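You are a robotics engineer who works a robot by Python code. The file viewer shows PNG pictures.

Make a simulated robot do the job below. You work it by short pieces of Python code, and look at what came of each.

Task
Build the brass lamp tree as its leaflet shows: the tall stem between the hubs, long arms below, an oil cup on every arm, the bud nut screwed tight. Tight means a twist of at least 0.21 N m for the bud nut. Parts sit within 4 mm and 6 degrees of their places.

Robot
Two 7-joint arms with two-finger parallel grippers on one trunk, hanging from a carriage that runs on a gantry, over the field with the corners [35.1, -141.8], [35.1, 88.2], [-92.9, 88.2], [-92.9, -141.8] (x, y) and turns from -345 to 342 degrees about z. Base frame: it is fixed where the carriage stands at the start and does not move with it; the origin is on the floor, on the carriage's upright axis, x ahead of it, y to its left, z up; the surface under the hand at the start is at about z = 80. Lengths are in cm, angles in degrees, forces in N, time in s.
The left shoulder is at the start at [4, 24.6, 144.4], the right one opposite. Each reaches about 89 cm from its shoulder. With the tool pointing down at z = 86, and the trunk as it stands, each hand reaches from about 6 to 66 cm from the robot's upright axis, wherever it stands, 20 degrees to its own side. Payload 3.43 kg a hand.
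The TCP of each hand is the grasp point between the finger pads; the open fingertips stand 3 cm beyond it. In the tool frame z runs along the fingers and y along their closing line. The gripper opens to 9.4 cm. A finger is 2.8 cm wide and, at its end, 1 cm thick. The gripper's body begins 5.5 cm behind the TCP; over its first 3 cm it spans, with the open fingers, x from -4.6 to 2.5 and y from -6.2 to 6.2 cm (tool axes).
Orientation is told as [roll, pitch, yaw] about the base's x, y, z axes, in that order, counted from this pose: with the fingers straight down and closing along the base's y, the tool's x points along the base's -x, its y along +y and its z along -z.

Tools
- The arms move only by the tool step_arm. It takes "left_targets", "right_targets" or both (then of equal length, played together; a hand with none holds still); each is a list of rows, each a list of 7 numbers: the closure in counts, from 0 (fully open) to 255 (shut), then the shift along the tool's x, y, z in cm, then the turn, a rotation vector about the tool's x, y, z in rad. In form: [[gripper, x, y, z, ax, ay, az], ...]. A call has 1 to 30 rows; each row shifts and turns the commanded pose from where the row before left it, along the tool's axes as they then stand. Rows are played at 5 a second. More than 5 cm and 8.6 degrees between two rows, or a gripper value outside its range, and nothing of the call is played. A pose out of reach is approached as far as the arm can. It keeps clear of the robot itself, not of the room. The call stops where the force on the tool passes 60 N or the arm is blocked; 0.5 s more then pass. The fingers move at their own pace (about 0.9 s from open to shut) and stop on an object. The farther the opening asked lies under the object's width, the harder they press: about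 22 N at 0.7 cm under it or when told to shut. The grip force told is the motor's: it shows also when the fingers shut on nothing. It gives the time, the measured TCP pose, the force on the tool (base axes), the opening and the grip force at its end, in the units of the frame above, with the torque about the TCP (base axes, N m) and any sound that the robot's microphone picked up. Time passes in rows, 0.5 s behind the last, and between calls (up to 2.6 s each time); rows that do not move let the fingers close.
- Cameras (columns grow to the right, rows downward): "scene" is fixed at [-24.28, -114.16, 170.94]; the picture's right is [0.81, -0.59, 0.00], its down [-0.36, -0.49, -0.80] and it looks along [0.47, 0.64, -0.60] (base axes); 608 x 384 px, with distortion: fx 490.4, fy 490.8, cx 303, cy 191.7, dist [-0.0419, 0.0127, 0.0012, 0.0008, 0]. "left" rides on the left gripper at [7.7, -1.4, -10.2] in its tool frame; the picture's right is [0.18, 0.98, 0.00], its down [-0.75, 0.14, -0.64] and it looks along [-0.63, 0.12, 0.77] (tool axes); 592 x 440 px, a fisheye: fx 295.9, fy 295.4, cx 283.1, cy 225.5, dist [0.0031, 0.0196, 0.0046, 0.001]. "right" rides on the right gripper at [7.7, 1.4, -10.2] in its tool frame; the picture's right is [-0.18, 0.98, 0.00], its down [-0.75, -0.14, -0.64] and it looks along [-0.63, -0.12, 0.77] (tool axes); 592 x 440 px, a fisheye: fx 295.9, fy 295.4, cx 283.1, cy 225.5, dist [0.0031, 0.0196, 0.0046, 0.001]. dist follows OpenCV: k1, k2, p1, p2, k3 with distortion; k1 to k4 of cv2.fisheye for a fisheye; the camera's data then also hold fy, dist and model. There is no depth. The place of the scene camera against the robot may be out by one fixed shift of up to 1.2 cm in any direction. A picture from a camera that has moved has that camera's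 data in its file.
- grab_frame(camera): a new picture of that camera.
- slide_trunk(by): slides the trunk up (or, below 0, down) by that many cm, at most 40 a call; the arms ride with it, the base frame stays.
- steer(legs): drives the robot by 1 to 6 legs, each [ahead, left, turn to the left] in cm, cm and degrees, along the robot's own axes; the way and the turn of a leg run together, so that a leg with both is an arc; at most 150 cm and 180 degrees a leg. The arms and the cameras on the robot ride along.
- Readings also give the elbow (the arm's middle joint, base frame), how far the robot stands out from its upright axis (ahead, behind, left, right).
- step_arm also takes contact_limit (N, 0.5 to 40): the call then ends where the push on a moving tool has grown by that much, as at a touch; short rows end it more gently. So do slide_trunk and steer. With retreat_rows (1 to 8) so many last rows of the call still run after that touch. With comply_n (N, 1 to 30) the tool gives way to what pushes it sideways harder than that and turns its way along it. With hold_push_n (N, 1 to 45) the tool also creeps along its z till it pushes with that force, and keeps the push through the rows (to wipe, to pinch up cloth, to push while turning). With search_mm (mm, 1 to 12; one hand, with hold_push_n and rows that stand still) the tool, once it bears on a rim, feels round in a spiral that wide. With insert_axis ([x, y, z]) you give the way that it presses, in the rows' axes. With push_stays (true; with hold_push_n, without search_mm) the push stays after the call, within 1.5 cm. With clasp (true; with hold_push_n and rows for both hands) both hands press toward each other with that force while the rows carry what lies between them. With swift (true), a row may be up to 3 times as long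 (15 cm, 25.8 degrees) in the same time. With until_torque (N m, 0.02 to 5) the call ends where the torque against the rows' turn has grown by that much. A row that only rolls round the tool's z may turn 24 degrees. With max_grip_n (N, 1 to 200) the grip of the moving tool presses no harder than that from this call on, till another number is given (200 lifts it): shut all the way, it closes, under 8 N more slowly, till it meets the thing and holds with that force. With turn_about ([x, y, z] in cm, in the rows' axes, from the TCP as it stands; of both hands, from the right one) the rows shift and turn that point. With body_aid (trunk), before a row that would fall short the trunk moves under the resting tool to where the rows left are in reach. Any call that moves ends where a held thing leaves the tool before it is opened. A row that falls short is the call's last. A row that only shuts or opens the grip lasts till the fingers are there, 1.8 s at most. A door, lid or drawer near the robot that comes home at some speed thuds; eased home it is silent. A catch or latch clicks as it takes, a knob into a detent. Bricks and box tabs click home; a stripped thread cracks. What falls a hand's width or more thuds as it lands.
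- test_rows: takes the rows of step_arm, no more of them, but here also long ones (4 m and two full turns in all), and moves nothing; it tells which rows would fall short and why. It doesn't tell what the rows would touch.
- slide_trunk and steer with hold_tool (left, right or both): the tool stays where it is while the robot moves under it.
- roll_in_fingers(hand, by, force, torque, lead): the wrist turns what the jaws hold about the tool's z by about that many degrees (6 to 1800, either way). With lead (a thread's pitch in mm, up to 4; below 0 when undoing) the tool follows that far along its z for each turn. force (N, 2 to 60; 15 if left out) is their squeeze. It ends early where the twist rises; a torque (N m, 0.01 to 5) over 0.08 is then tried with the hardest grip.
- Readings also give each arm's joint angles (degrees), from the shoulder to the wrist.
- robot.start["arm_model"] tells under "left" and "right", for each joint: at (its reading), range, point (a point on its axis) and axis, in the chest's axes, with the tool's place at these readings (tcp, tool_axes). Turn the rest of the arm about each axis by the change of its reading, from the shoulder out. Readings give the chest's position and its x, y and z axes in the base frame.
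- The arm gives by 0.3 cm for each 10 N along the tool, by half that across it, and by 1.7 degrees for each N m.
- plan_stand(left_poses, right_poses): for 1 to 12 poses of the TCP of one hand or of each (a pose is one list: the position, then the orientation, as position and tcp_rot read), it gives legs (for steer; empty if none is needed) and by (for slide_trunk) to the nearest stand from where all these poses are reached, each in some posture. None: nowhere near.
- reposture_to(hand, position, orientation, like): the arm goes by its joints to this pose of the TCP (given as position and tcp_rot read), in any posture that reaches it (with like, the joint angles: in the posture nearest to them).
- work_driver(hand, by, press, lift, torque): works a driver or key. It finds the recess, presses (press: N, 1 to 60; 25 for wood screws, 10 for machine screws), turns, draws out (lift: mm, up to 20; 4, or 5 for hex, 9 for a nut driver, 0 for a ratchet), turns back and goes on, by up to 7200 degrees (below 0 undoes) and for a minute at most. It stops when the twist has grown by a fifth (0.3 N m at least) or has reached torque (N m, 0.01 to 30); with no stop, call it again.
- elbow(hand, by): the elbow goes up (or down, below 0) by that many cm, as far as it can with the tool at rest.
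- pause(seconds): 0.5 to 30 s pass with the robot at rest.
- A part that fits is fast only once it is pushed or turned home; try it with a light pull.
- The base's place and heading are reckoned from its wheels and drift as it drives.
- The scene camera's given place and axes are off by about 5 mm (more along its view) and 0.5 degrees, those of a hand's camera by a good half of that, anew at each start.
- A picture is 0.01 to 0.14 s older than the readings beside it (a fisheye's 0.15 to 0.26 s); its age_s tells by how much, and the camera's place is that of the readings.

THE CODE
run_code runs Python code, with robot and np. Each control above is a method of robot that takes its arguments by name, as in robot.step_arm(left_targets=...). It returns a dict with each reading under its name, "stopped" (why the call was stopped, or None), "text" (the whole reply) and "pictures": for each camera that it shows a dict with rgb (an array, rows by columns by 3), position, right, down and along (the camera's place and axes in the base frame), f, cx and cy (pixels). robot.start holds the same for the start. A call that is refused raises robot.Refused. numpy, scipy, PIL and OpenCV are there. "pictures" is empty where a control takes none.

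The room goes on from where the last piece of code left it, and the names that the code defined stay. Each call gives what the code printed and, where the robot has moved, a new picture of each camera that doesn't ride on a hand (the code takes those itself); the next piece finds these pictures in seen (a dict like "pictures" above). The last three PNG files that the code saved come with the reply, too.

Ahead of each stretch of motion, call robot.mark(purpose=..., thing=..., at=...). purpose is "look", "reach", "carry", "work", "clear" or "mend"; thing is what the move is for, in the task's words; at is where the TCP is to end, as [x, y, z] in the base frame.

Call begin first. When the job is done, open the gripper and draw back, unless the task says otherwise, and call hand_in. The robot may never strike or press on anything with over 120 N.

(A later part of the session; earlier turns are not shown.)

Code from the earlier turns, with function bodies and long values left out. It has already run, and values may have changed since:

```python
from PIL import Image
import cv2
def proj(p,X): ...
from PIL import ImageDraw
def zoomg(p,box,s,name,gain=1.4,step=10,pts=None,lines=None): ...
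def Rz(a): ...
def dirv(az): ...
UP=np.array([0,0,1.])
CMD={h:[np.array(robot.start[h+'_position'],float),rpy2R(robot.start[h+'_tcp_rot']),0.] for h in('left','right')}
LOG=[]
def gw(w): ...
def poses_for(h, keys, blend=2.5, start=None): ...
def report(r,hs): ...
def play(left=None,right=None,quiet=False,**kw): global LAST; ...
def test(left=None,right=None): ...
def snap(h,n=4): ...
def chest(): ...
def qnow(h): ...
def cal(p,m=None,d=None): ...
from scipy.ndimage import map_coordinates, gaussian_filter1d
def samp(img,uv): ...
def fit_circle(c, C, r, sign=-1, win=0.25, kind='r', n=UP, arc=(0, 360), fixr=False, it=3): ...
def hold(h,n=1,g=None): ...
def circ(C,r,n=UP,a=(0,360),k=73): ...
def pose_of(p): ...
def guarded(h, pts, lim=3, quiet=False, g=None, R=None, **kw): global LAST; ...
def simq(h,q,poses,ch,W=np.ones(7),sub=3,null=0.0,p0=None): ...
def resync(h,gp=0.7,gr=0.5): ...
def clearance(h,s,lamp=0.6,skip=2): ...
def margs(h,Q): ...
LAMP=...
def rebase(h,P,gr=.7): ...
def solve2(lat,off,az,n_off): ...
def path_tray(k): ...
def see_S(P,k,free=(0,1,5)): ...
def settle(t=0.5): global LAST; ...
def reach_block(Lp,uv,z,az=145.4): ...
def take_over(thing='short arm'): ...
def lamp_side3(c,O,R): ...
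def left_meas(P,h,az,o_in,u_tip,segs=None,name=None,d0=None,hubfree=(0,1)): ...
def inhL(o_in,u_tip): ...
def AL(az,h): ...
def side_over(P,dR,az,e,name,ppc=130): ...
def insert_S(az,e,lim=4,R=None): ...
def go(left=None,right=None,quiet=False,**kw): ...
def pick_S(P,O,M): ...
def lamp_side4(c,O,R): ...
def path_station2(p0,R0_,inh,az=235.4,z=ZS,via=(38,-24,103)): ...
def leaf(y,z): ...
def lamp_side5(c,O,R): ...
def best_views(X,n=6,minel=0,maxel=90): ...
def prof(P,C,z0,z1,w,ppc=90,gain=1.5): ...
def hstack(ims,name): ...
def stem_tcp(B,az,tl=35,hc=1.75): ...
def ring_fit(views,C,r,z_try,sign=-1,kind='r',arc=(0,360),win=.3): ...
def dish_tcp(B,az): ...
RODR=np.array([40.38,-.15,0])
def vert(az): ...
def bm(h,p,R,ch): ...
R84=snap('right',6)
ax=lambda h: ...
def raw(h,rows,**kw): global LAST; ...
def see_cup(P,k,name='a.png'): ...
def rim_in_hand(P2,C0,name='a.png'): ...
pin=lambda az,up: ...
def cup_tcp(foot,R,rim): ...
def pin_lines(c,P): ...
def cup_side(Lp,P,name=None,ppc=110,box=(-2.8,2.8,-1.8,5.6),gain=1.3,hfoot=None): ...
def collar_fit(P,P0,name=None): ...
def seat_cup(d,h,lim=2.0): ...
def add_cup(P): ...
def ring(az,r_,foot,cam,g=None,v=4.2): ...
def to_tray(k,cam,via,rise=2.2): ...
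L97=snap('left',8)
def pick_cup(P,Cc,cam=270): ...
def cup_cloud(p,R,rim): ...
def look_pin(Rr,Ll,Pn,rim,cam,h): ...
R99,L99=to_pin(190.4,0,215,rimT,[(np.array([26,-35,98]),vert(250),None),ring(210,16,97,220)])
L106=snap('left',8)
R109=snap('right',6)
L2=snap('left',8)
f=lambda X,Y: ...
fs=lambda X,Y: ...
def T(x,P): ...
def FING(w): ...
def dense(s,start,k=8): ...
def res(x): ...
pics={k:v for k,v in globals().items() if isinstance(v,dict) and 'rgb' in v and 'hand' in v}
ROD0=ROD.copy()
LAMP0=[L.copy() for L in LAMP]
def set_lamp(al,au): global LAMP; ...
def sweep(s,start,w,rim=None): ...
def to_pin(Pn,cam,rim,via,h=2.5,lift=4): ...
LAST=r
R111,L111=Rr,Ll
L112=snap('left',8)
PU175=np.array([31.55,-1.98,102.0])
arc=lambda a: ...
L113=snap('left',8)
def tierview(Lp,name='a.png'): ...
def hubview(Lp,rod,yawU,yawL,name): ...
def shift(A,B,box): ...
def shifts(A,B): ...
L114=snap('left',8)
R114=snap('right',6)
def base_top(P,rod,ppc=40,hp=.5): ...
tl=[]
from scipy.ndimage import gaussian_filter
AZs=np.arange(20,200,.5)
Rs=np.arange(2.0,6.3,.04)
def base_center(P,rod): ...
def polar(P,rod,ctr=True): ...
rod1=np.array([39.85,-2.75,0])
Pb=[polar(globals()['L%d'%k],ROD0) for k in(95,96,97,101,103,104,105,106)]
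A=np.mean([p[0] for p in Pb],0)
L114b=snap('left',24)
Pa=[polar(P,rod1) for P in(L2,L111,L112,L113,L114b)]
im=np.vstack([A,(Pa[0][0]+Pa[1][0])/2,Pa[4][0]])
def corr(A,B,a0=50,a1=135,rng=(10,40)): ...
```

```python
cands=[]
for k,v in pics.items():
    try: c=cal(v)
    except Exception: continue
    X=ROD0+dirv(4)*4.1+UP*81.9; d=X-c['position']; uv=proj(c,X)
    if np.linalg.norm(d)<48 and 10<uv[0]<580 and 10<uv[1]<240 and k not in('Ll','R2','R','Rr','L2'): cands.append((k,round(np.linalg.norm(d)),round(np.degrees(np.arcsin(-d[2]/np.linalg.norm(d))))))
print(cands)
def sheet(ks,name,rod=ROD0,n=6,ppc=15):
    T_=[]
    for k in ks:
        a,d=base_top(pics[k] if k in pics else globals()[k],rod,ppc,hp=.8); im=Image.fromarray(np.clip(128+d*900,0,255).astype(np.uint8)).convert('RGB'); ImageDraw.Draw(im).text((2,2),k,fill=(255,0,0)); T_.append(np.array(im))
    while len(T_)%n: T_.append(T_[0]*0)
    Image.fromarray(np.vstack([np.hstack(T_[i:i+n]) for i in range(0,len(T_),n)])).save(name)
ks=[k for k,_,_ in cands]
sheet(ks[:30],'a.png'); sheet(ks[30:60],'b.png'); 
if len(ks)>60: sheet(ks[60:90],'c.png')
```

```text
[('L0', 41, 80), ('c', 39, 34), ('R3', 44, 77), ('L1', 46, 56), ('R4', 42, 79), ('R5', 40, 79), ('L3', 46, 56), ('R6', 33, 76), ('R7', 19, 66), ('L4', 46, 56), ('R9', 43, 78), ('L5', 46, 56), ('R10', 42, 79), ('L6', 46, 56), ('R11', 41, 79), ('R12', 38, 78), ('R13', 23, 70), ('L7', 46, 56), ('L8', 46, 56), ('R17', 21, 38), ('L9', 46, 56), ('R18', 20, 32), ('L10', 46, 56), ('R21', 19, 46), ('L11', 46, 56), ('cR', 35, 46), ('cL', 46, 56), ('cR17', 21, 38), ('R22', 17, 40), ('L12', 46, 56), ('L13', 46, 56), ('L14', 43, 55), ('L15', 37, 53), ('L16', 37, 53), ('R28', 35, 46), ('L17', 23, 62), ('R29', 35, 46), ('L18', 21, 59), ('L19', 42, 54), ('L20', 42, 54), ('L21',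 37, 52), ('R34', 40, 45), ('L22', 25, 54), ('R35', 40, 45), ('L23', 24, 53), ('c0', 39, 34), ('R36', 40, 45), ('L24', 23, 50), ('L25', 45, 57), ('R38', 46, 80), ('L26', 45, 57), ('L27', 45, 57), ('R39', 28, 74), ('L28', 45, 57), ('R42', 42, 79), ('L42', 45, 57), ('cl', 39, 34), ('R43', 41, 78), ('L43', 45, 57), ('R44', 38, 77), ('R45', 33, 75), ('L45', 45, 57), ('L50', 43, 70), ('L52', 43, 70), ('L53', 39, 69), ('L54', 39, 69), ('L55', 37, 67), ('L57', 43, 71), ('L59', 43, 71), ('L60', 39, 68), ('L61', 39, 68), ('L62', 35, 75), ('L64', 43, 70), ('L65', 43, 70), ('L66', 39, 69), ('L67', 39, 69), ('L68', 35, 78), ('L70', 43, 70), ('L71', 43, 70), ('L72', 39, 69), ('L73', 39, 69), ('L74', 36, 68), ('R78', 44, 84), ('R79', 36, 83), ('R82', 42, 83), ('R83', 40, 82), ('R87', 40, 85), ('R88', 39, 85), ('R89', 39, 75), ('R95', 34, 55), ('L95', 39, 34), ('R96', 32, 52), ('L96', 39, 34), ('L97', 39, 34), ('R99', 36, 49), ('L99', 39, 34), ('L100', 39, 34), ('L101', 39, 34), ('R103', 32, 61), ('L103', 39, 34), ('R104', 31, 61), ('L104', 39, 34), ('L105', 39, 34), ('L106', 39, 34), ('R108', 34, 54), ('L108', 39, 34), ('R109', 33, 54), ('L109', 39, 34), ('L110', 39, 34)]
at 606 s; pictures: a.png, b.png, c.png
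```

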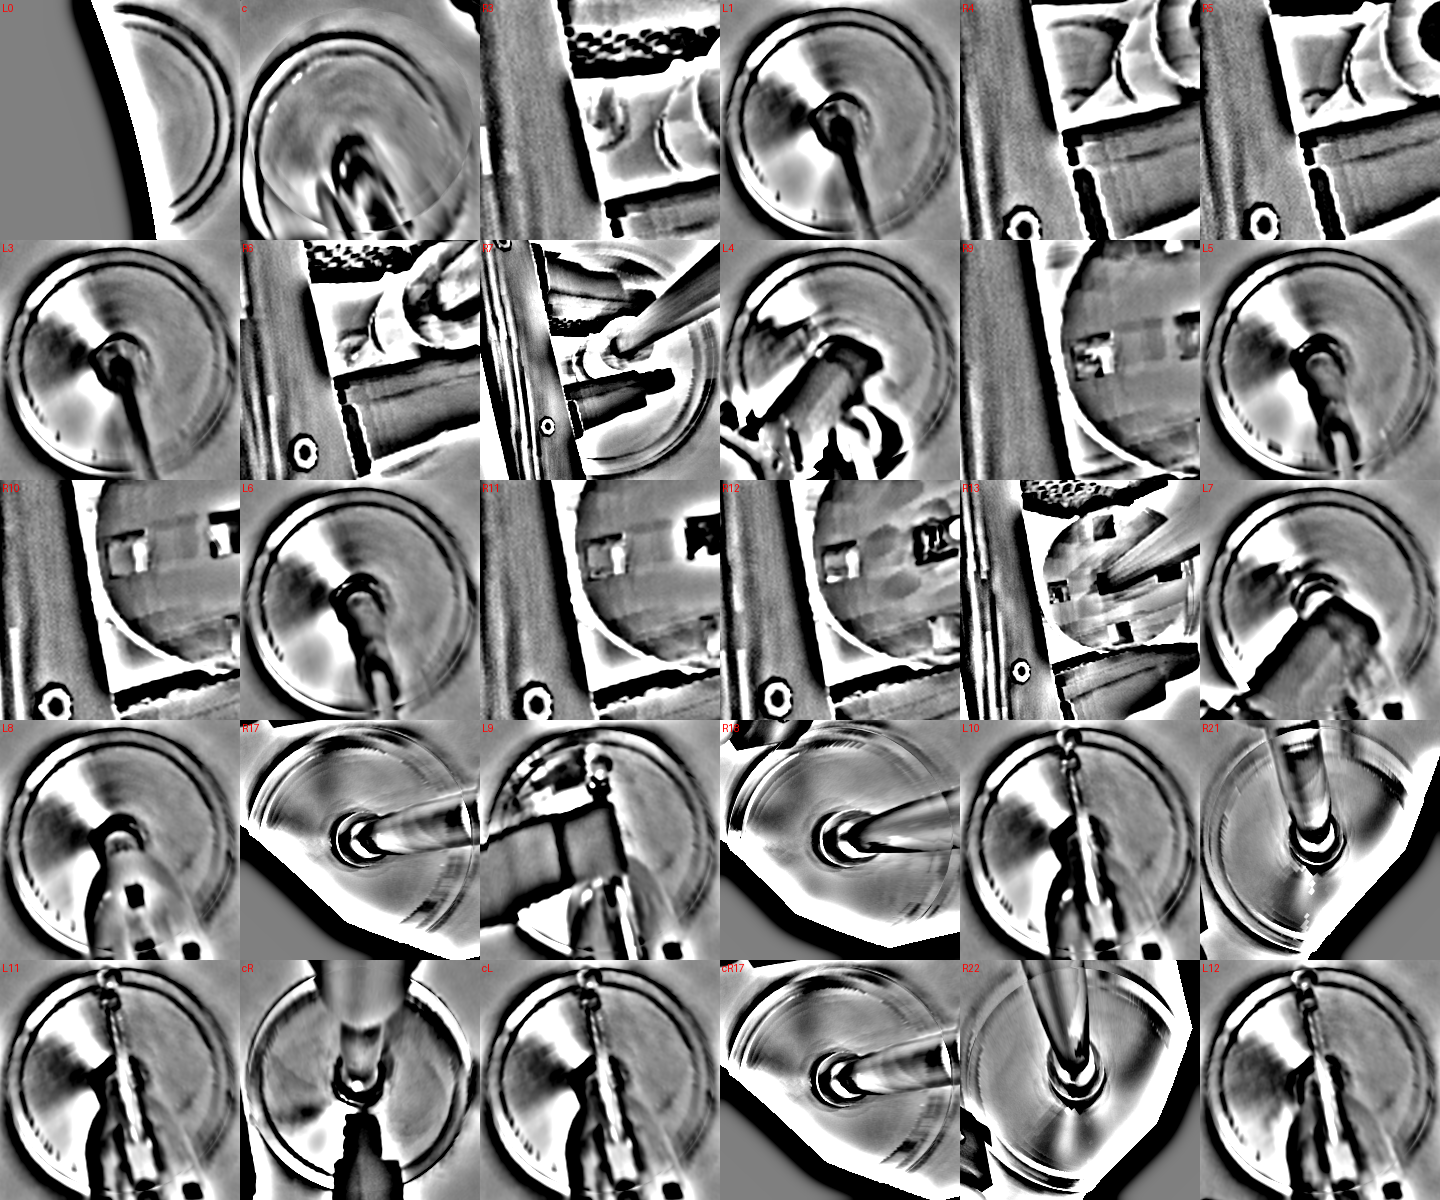

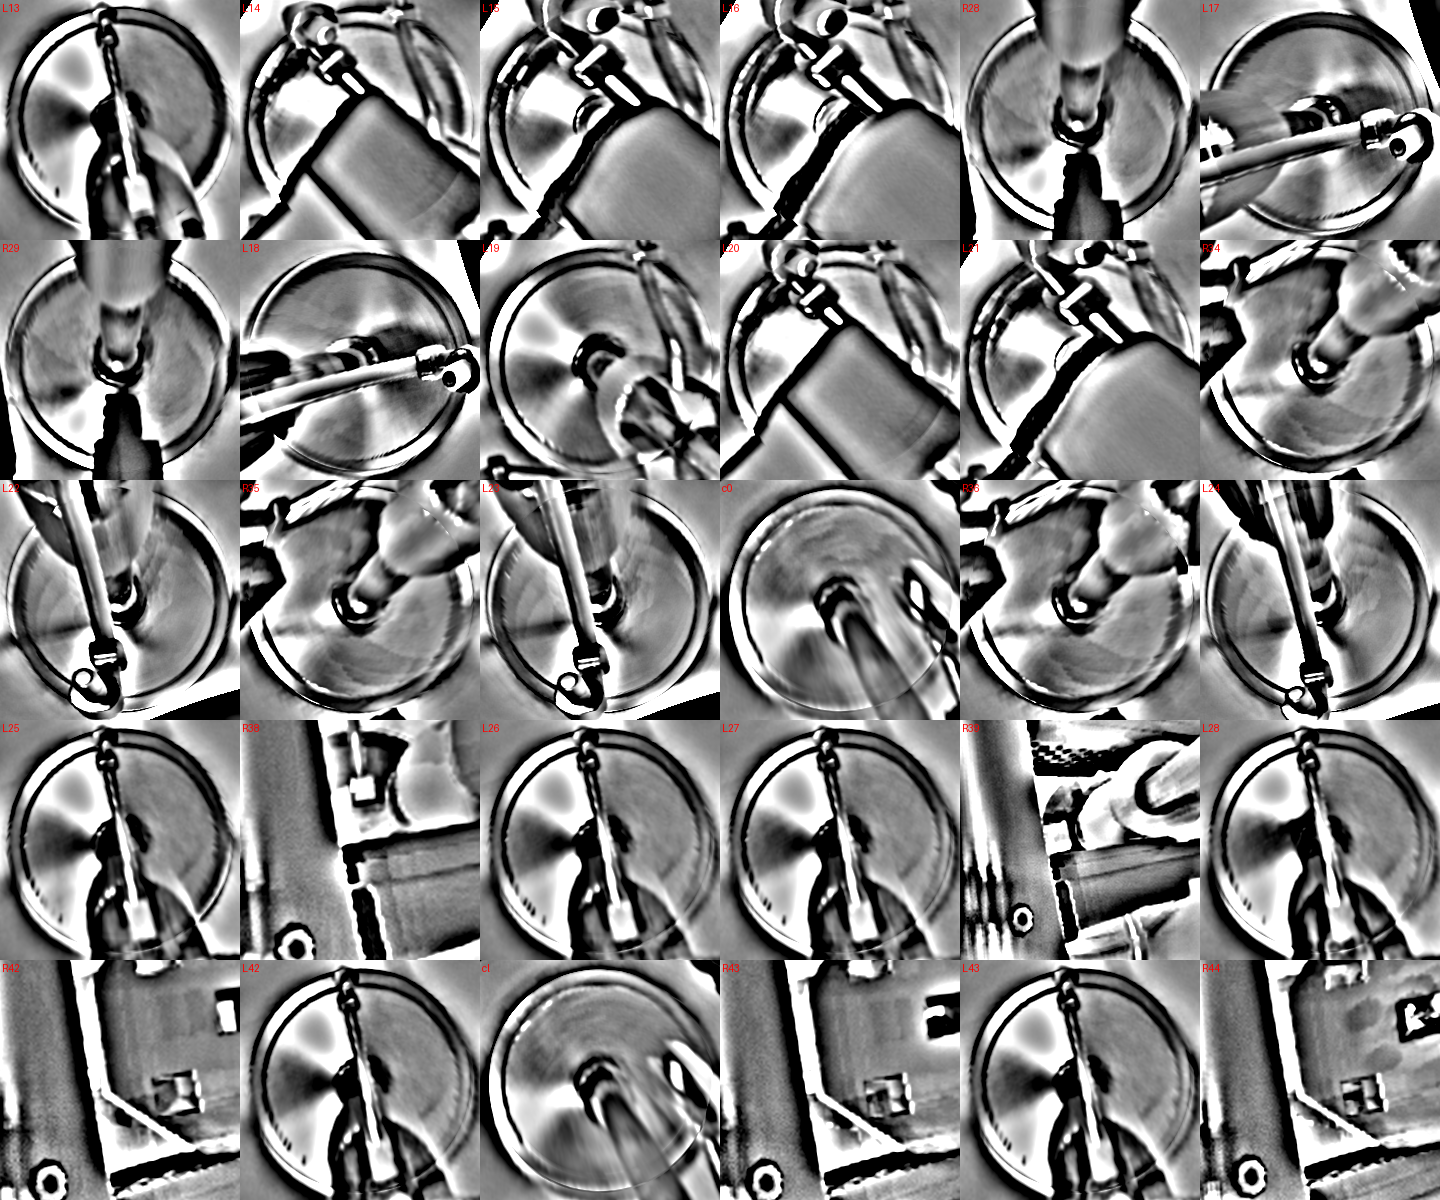

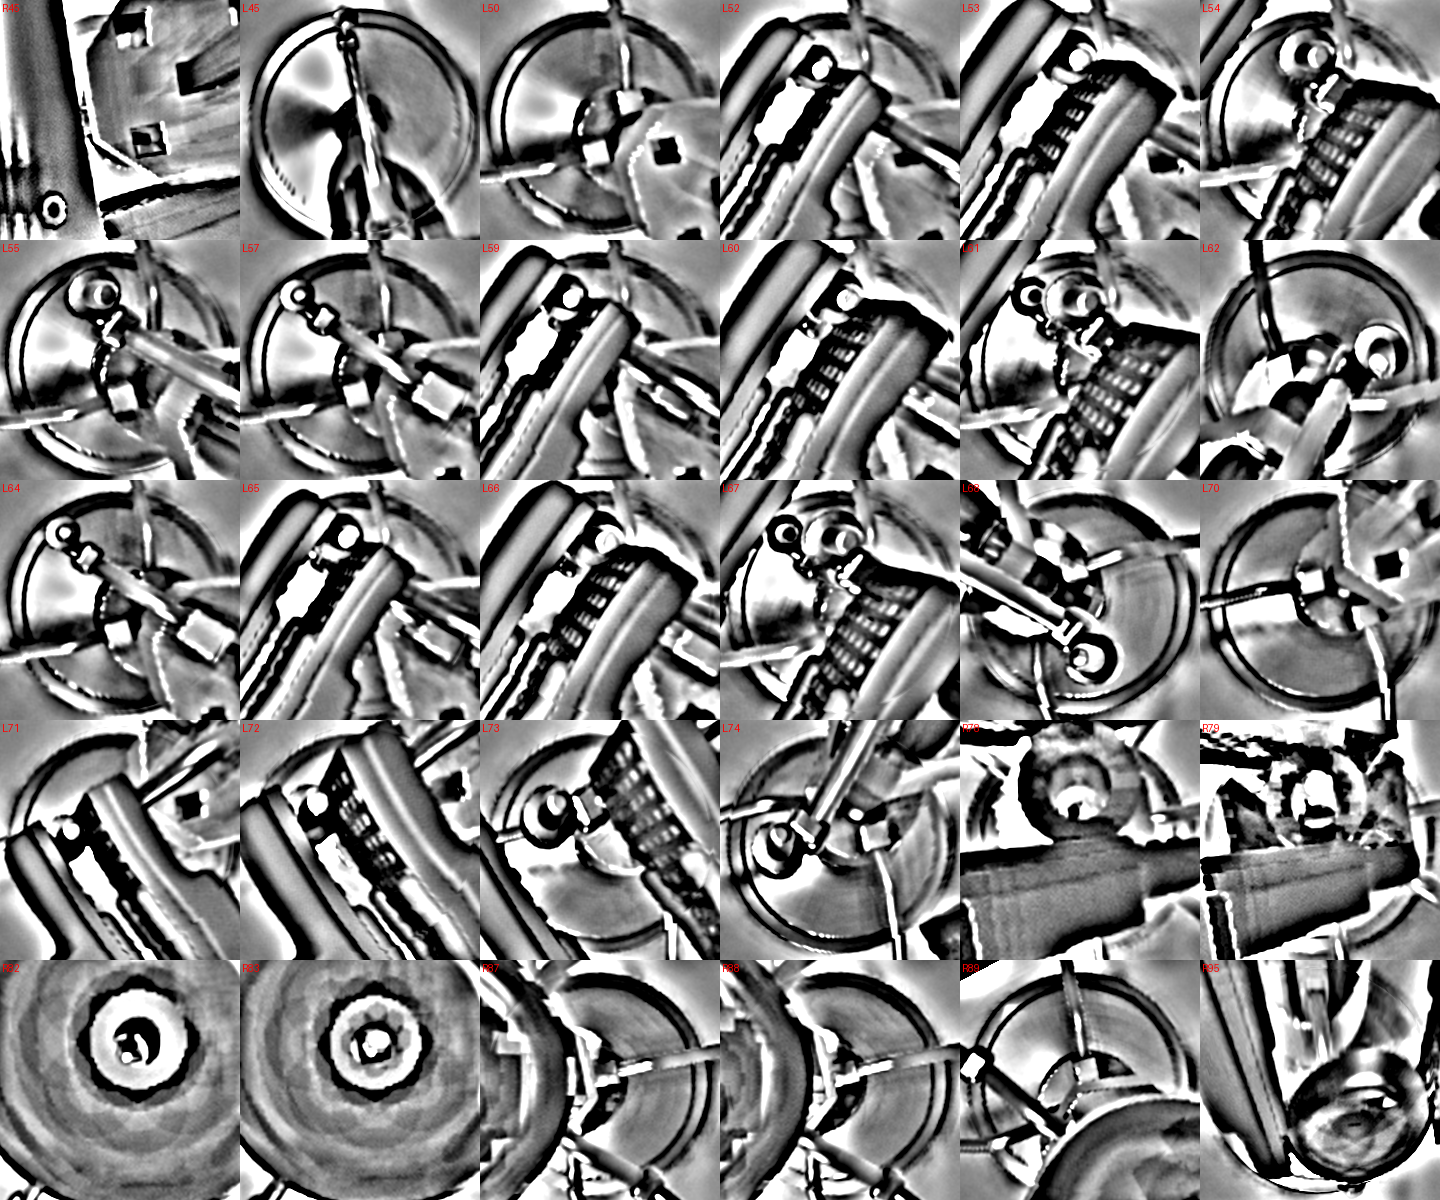

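```python
robot.mark(purpose='mend',thing='short arm',at=[float(v) for v in CMD['right'][0]+arc(2.3)-arc(8.5)])
r=guarded('right',[(arc(5)-arc(8.5),.15),(arc(2.3)-arc(8.5)-UP*.14,.12)],lim=9); settle(); report(LAST,['right'])
L115=snap('left',8); R115=snap('right',6); shifts(L114,L115)
PU173=PU175+arc(2.3)
im1,_=cup_side(L115,PU173,hfoot=0); im1.save('a.png')
zoomg(R84,(230,80,350,200),6,'b.png',step=0)
```

```text
t 607.0 stopped: None chest [-0.0, 5.97, 151.63] []
right cmd [ 31.47  -1.64 106.95] meas-cmd [ 0.11  0.12 -0.01] [-0.25  0.2  -0.2 ] fk-cmd [ 0.18  0.02 -0.02] [-0.17  0.21 -0.22]
   F [-0.4, 0.9, 0.6] T [0.01, 0.02, 0.05] w 4.42 fg 21.9 q [  80   20 -116  114  -67  -19 -157]
moved [-0.17 -0.88 -0.14] of [-0.17 -0.88 -0.14]
t 607.5 stopped: None chest [-0.01, 5.96, 151.63] []
right cmd [ 31.47  -1.64 106.95] meas-cmd [ 0.18 -0.01 -0.15] [-0.31  0.33 -0.2 ] fk-cmd [ 0.12 -0.05 -0.03] [-0.19  0.43 -0.12]
   F [-1.4, 0.0, 0.4] T [0.0, 0.04, -0.01] w 4.42 fg 21.5 q [  80   20 -116  114  -67  -19 -158]
tray corner [ 0.01 -0.2 ]; base L [ 0.53 -0.47]; base R [ 0.26 -0.36]; base front [-0.   -0.29]; cup34 [ 0.55 -0.27]; cup124 [ 0.01 -0.49]; cup214 [ 0.27 -0.09]; U84 [ 0.27 -0.14]; U264 [0.52 0.09]; tall stem [ 0.43 -0.3 ]; hub [ 0.45 -0.12]; 
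view az -78 dist 29.0
at 607 s; pictures: scene, a.png, b.png
```

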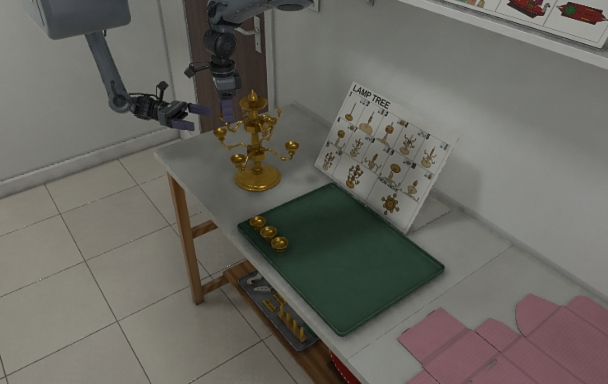

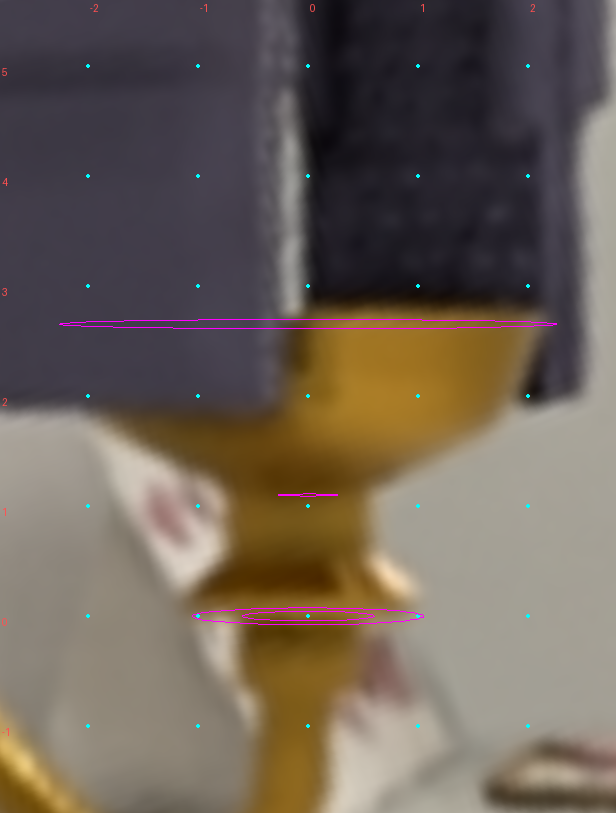

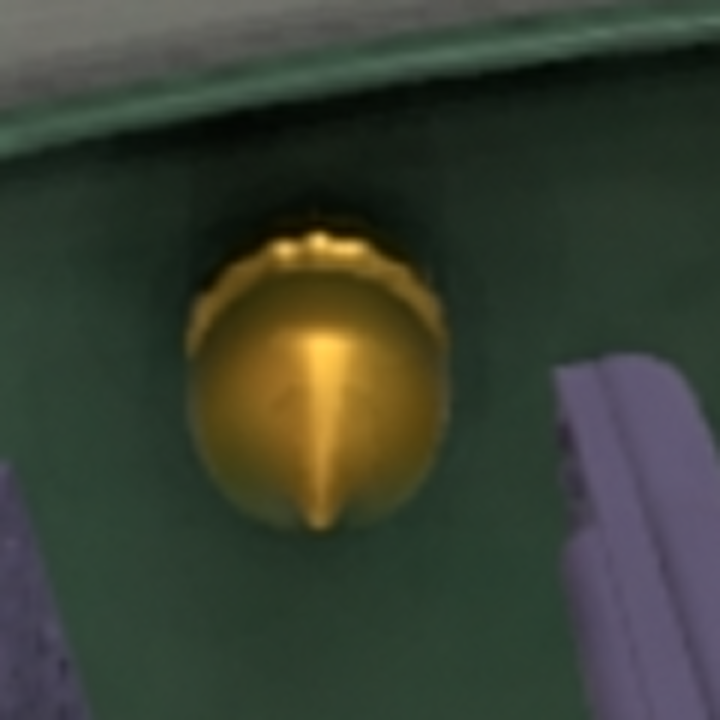

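```python
ROD=ROD0+np.array([-.56,-2.70,0]); AL_,AU_=22.7,28.4
def set_lamp(al,au,cups=()):
    global LAMP
    LAMP=[]
    for i,L in enumerate(LAMP0):
        L=L.copy()
        if i!=14: L[:,:3]=ROD+(L[:,:3]-ROD0)@Rz(au-1 if 5<=i<=8 else al).T
        LAMP.append(L)
    for k in cups: add_cup(pin(54+au+90*k,1)+UP*.1)
set_lamp(AL_,AU_,[1])
NUTP=np.r_[RODR[:2]+[-.56,-2.70],109.85]
resync('right'); p0,R0_,_=CMD['right']
s=poses_for('right',[(p0+UP*4.5,None,None,2.0),(np.r_[(p0[:2]+NUTP[:2])/2,114.3],vert(130),None,3),(NUTP+UP*4.4,vert(100),None,3),(NUTP+UP*2.6,None,gw(4.4),1.5)],blend=1.5,start=(p0,R0_,gw(5.8)))
t_=test(right=s); c1=clearance('right',s); print(round(margs('right',simq('right',qnow('right'),s,chest()))),sweep(s,CMD['right'],5.8).round(1))
```

```text
test n=13: every row is in reach
right min clearance 4.3 row 0 point 10 [ 35.9  -3.2 113. ] end q [  84.   24. -106.  107.  -74.  -11. -108.    0.]
9 [0.6 0.7 1.9 2.9 3.  2.2 1.3 0.8 0.8 1.1 1.6 1.8 1.7]
at 607 s; pictures: scene
```

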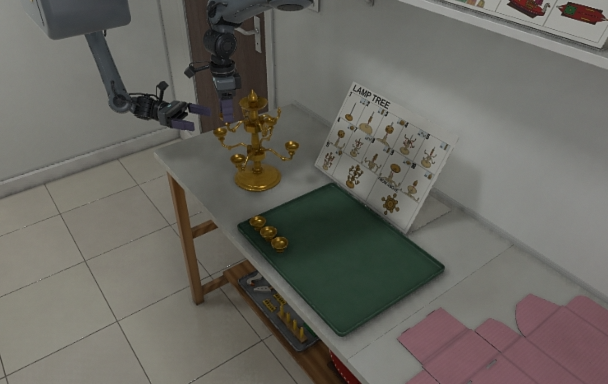

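```python
s=poses_for('right',[(p0+UP*5,None,None,2.0),(np.r_[(p0[:2]+NUTP[:2])/2,115.4],vert(130),None,3),(NUTP+UP*5.4,vert(100),None,3),(NUTP+UP*2.6,None,gw(4.4),1.5)],blend=1.5,start=(p0,R0_,gw(5.8)))
t_=test(right=s); c1=clearance('right',s); D=sweep(s,CMD['right'],5.8); print(D.round(1)); assert D[2:].min()>1.5 and 'every row' in t_['text']
robot.mark(purpose='clear',thing='oil cup',at=[float(v) for v in p0+UP*5])
r=play(right=hold('right',1,gw(5.8)),quiet=True); assert r['right_grip_width']>5.2
robot.mark(purpose='mend',thing='bud nut',at=[float(v) for v in NUTP])
r=go(right=s); R116=snap('right',6); L116=snap('left',8); shifts(L115,L116)
c=cal(R116); N_=fit_circle(c,np.r_[NUTP[:2],108.3],1.37,sign=-1,win=.4,n=(c['position']-np.r_[NUTP[:2],108.3])/np.linalg.norm(c['position']-np.r_[NUTP[:2],108.3])); print(N_)
zoomg(R116,(180,60,400,270),4,'a.png',step=0,lines=[proj(c,circ(np.r_[NUTP[:2],z],r_)) for z,r_ in((107.3,1.37),(108.3,1.37),(110.6,.1),(106.6,4.2))])
zoomg(L116,(150,0,430,260),4,'b.png',step=0)
```

```text
test n=14: every row is in reach
right min clearance 4.3 row 0 point 10 [ 35.9  -3.2 113. ] end q [  84.   24. -106.  107.  -74.  -10. -108.    0.]
[0.6 0.7 1.9 3.2 3.5 2.8 2.2 1.9 1.8 1.9 2.2 2.2 1.9 1.7]
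t 611.8 stopped: None chest [-0.0, 5.99, 151.77] []
right cmd [ 39.82  -2.85 112.45] meas-cmd [0.06 0.2  0.01] [-0.1  -0.02 -0.1 ] fk-cmd [ 0.03  0.18 -0.03] [-0.09 -0.08 -0.01]
   F [-0.7, -0.4, 0.3] T [0.01, -0.03, 0.0] w 4.44 fg 0.1 q [  89   22 -112  108  -68   -8 -106]
tray corner [-0.04  0.07]; base L [0.11 0.03]; base R [-0.07  0.08]; base front [ 0.14 -0.01]; cup34 [-0.12  0.04]; cup124 [-0.09  0.08]; cup214 [-0.01  0.03]; U84 [-0.07 -0.04]; U264 [-0.04 -0.02]; tall stem [-0.03  0.08]; hub [-0.03  0.02]; 
(array([ 39.79,  -2.85, 108.3 ]), np.float64(1.3778361452091246), 0.02217427641894043, 54)
at 612 s; pictures: scene, a.png, b.png
```

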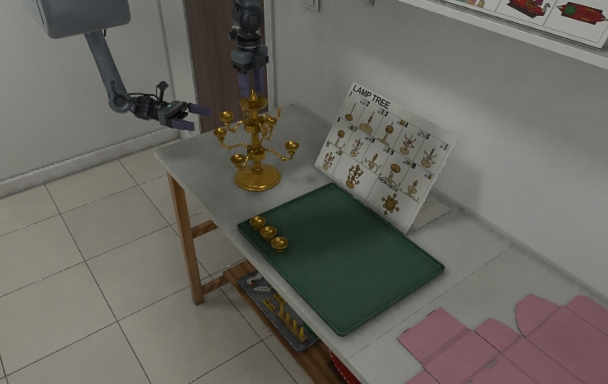

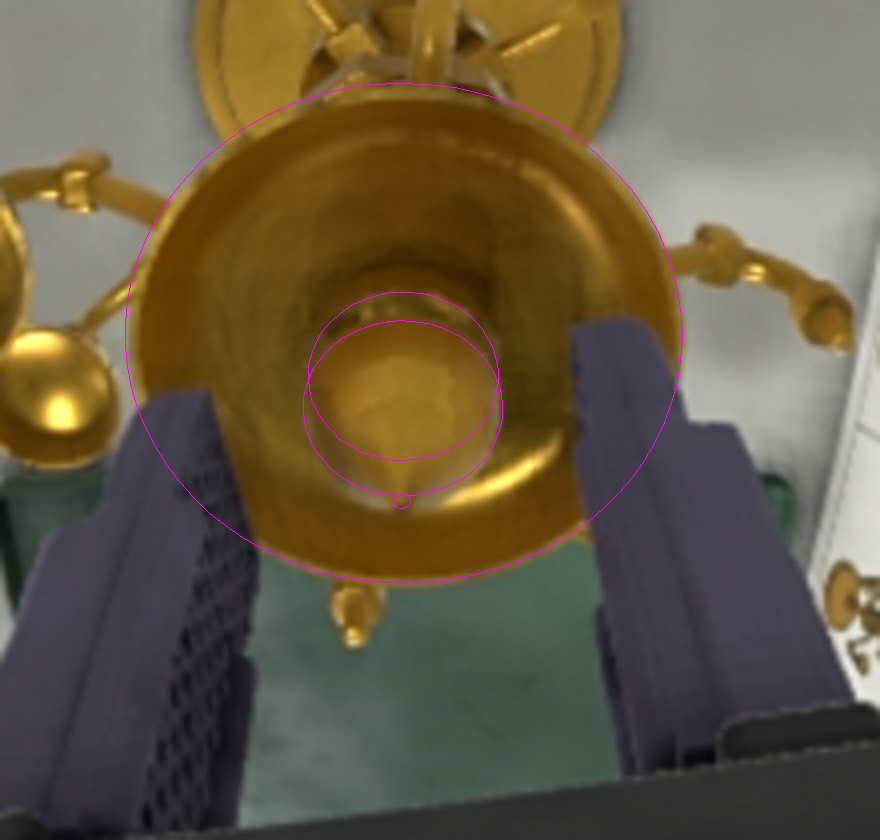

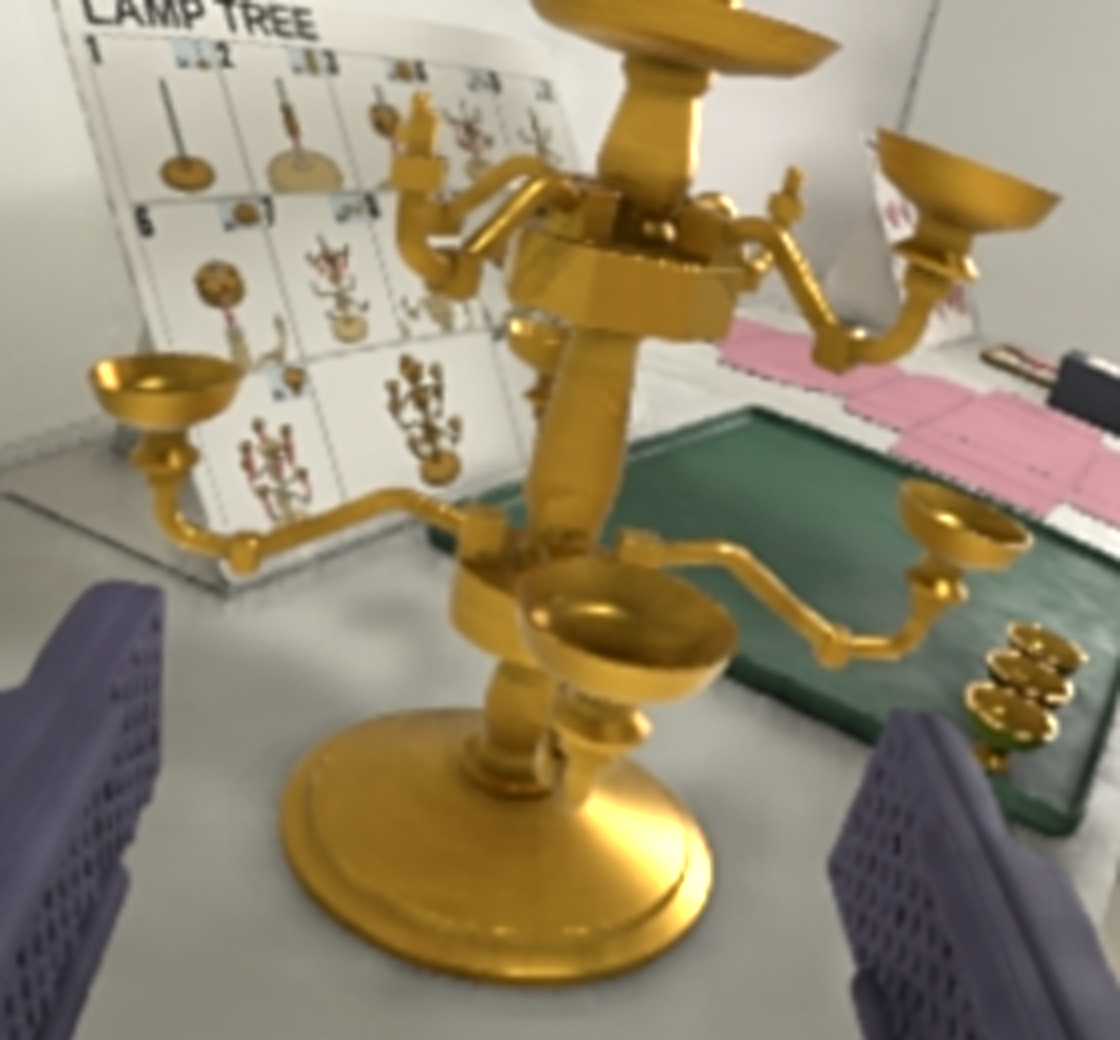

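```python
rebase('right',R116); NUTP=np.array([39.80,-2.85,109.85])
robot.mark(purpose='mend',thing='bud nut',at=[float(v) for v in NUTP])
r=play(right=poses_for('right',[(NUTP,vert(100),gw(3.8),.9)],blend=1.5),quiet=True,contact_limit=4); assert not r['stopped']
r=go(right=hold('right',1,255)); T0=np.array(LAST['right_ft_torque'])
```

```text
t 614.8 stopped: None chest [0.01, 6.0, 151.77] []
right cmd [ 39.8   -2.85 109.85] meas-cmd [ 0.06 -0.06 -0.1 ] [0.24 0.35 0.  ] fk-cmd [ 0.07 -0.03 -0.08] [ 0.26  0.29 -0.09]
   F [1.7, 0.8, 0.2] T [-0.02, 0.01, -0.02] w 2.65 fg 21.8 q [  86   22 -114  105  -66  -10 -108]
at 615 s; pictures: scene
```

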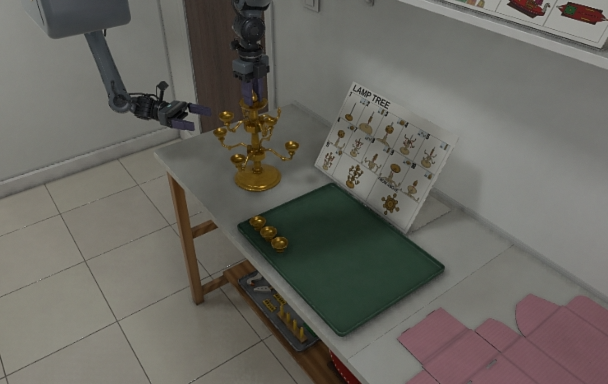

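```python
L117=snap('left',8)
def twist(a,w=1.5,**kw):
    p,R,g=CMD['right']; n=max(1,int(round(abs(a)/w)))
    s=[(p.copy(),Rz(a*(i+1)/n)@R,g) for i in range(n)]
    return go(right=s,**kw)
r=twist(4); L118=snap('left',8); shifts(L117,L118)
```

```text
t 616.6 stopped: None chest [-0.01, 6.0, 151.77] []
right cmd [ 39.8   -2.85 109.85] meas-cmd [ 0.06 -0.07 -0.1 ] [ 0.15  0.24 -0.4 ] fk-cmd [ 0.09 -0.12 -0.07] [ 0.13  0.18 -0.33]
   F [0.5, -0.9, -0.5] T [-0.04, -0.02, -0.11] w 2.65 fg 22.1 q [  86   22 -114  105  -66   -9 -112]
tray corner [-0.19 -0.08]; base L [-0.03 -0.11]; base R [-0.07 -0.14]; base front [-0.08 -0.16]; cup34 [-0.09  0.02]; cup124 [ 0.33 -0.16]; cup214 [-0.2  -0.23]; U84 [ 0.24 -0.06]; U264 [-0.41 -0.13]; tall stem [-0.16  0.04]; hub [-0.17 -0.08];
at 617 s; pictures: scene
```

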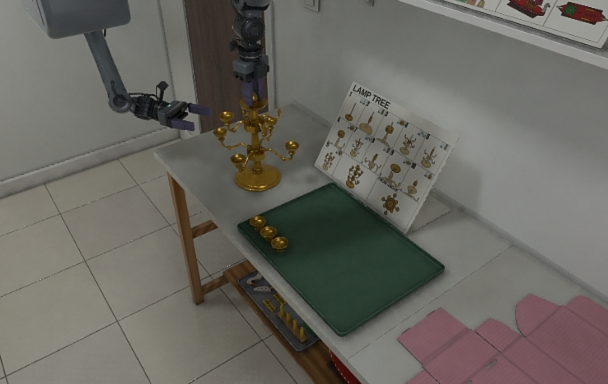

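```python
r=twist(30,w=4); L119=snap('left',8); shifts(L118,L119); print(LAST['text'][LAST['text'].find('right_position'):][:330])
```

```text
t 619.1 stopped: None chest [0.01, 6.01, 151.77] []
right cmd [ 39.8   -2.85 109.85] meas-cmd [ 0.2  -0.18 -0.13] [ 0.07  0.21 -0.1 ] fk-cmd [ 0.11 -0.04 -0.06] [ 0.07  0.12 -0.09]
   F [2.0, 1.7, -1.3] T [-0.03, 0.04, -0.09] w 2.65 fg 22.0 q [  89   20 -118  105  -63   -8 -141]
tray corner [ 0.01 -0.  ]; base L [0.12 0.01]; base R [0.12 0.03]; base front [0.21 0.03]; cup34 [0.08 0.13]; cup124 [1.04 0.21]; cup214 [ 0.04 -0.17]; U84 [0.82 0.03]; U264 [-0.32 -0.07]; tall stem [0.06 0.24]; hub [0.18 0.03]; 
right_position: [40.0, -3.03, 109.72]
right_tcp_rot: [-0.1, 0.2, -46.1]
right_ft_force: [2.0, 1.7, -1.3]
right_mean force: [2.65, 1.0, -1.02]
right_ft_torque: [-0.03, 0.04, -0.09]
right_grip_width: 2.65
right_finger_force: 22.0
right_joint angles: [89.2, 20.5, -118.1, 105.3, -62.6, -7.8, -140.8]
right_elbow: [36.89, -27.99, 149.
at 619 s; pictures: scene
```

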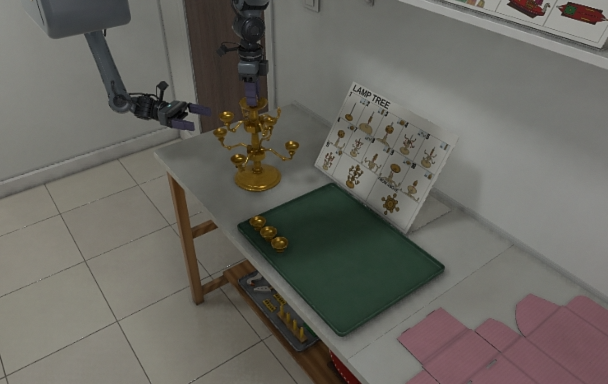

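```python
print([r['right_ft_torque'] for r,_ in LOG[-4:]])
R119=snap('right',8)
r=twist(24,w=4); L120=snap('left',8); R120=snap('right',8); shifts(L119,L120); print([r['right_ft_torque'] for r,_ in LOG[-2:]],LAST['right_ft_torque'])
zoomg(R119,(225,95,335,205),6,'a.png',step=0,gain=1.8); zoomg(R120,(225,95,335,205),6,'b.png',step=0,gain=1.8)
hstack([Image.open('a.png'),Image.open('b.png')],'c.png')
import os; os.remove('a.png'); os.remove('b.png')
```

```text
[[0.0, 0.0, -0.01], [-0.01, -0.04, -0.03], [0.01, -0.01, -0.12], [-0.05, -0.01, -0.14]]
t 621.1 stopped: None chest [0.01, 6.01, 151.77] []
right cmd [ 39.8   -2.85 109.85] meas-cmd [ 0.23 -0.13 -0.12] [ 0.04  0.09 -0.3 ] fk-cmd [ 0.09  0.   -0.08] [ 0.01  0.19 -0.28]
   F [3.2, 0.7, -3.4] T [-0.04, -0.03, -0.08] w 2.65 fg 22.6 q [  91   19 -121  106  -60   -6 -163]
tray corner [ 0.04 -0.05]; base L [ 0.15 -0.04]; base R [ 0.06 -0.  ]; base front [ 0.05 -0.04]; cup34 [0.04 0.09]; cup124 [0.54 0.1 ]; cup214 [-0.04 -0.11]; U84 [0.38 0.09]; U264 [-0.17 -0.04]; tall stem [0.06 0.04]; hub [0.05 0.02]; 
[[-0.05, -0.01, -0.14], [-0.06, -0.02, -0.13]] [-0.04, -0.03, -0.08]
at 621 s; pictures: scene, c.png
```

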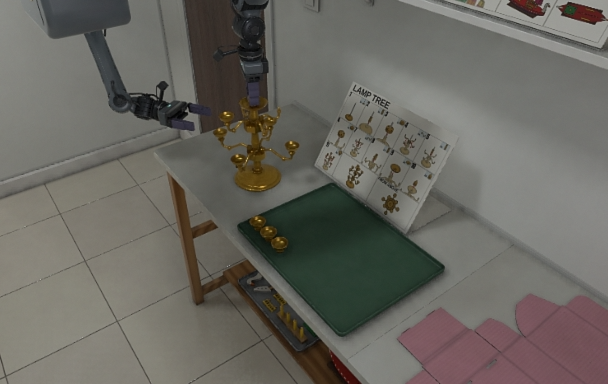

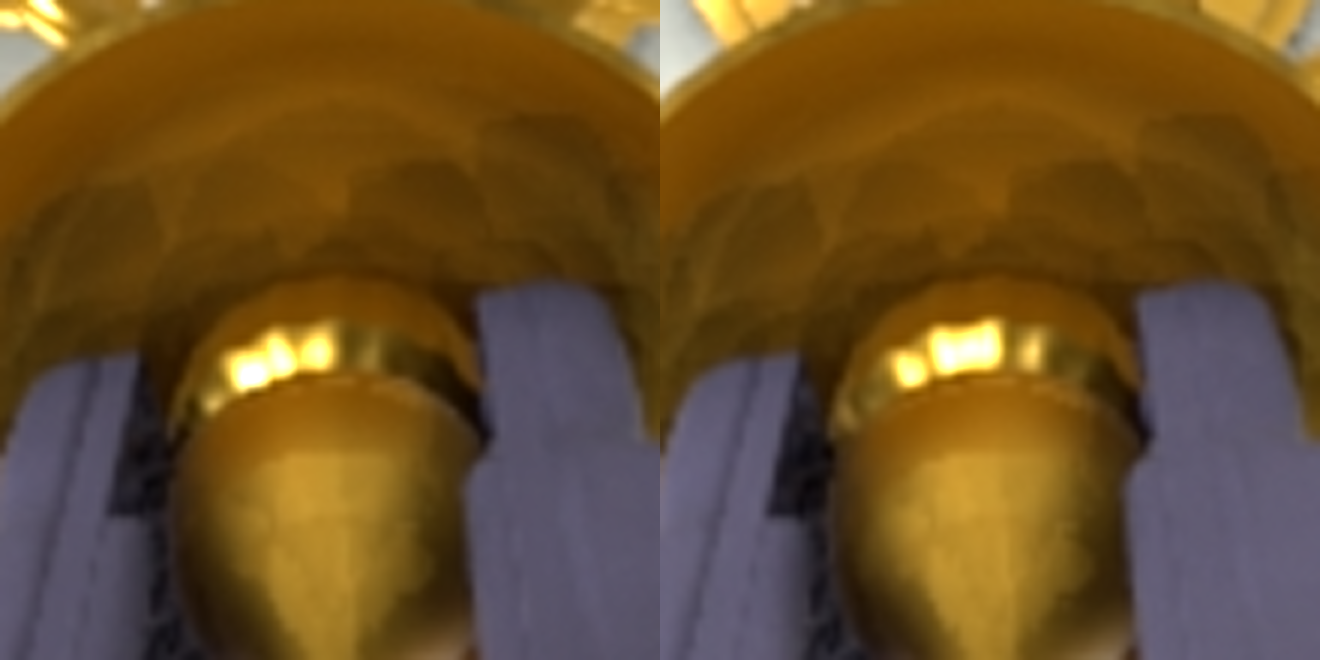

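```python
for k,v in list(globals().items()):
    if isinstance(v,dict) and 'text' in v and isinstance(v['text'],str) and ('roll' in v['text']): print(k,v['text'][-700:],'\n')
for i in range(123,128): r_=LOG[i][0]; print(i,r_['time'],r_['right_ft_torque'],r_['right_ft_force'],r_['right_position'])
def knurl(P,z=107.35,r_=1.3):
    c=cal(P); t,R=pose_of(P); cam=np.degrees(np.arctan2(R[1,0],R[0,0])); a=np.arange(-75,75,.25); rows=[]
    for zz in np.arange(107.9,106.7,-.02): rows.append(samp(np.asarray(P['rgb'],np.float32)[...,:2].mean(-1),proj(c,np.array([np.r_[t[:2],zz]+dirv(cam-x)*r_ for x in a]))))
    return np.array(rows)
im=np.vstack([knurl(R119),knurl(R120)]); Image.fromarray(np.clip(np.sqrt(im/255)*300-40,0,255).astype(np.uint8)).resize((1200,480),Image.BICUBIC).save('a.png')
zoomg(L120,(260,0,380,40),9,'b.png',step=0)
```

```text
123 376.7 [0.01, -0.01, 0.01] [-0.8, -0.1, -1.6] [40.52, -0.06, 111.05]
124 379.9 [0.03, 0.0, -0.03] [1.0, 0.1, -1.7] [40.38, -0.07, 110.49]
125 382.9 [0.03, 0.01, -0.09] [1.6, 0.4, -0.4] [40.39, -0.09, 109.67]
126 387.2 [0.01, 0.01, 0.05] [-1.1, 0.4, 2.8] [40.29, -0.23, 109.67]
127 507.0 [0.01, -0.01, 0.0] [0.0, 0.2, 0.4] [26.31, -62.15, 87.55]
at 621 s; pictures: a.png, b.png
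```

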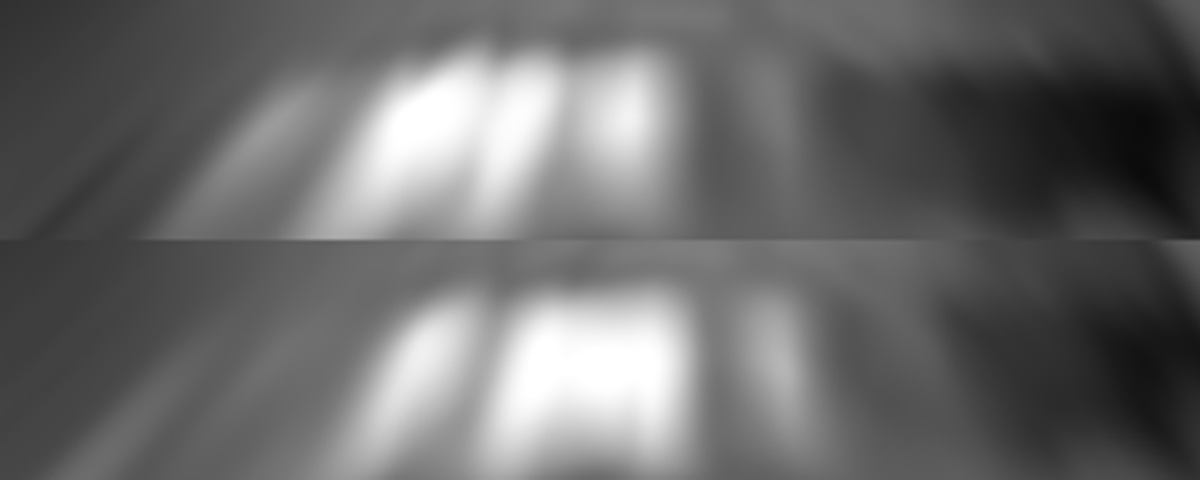

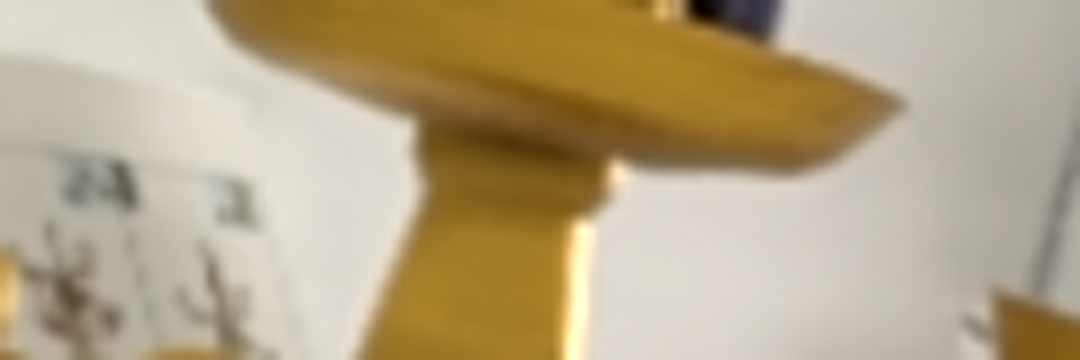

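```python
zoomg(R120,(170,0,400,140),5,'a.png',step=0); zoomg(R116,(170,0,400,140),5,'b.png',step=0)
```

```text
at 621 s; pictures: a.png, b.png
```

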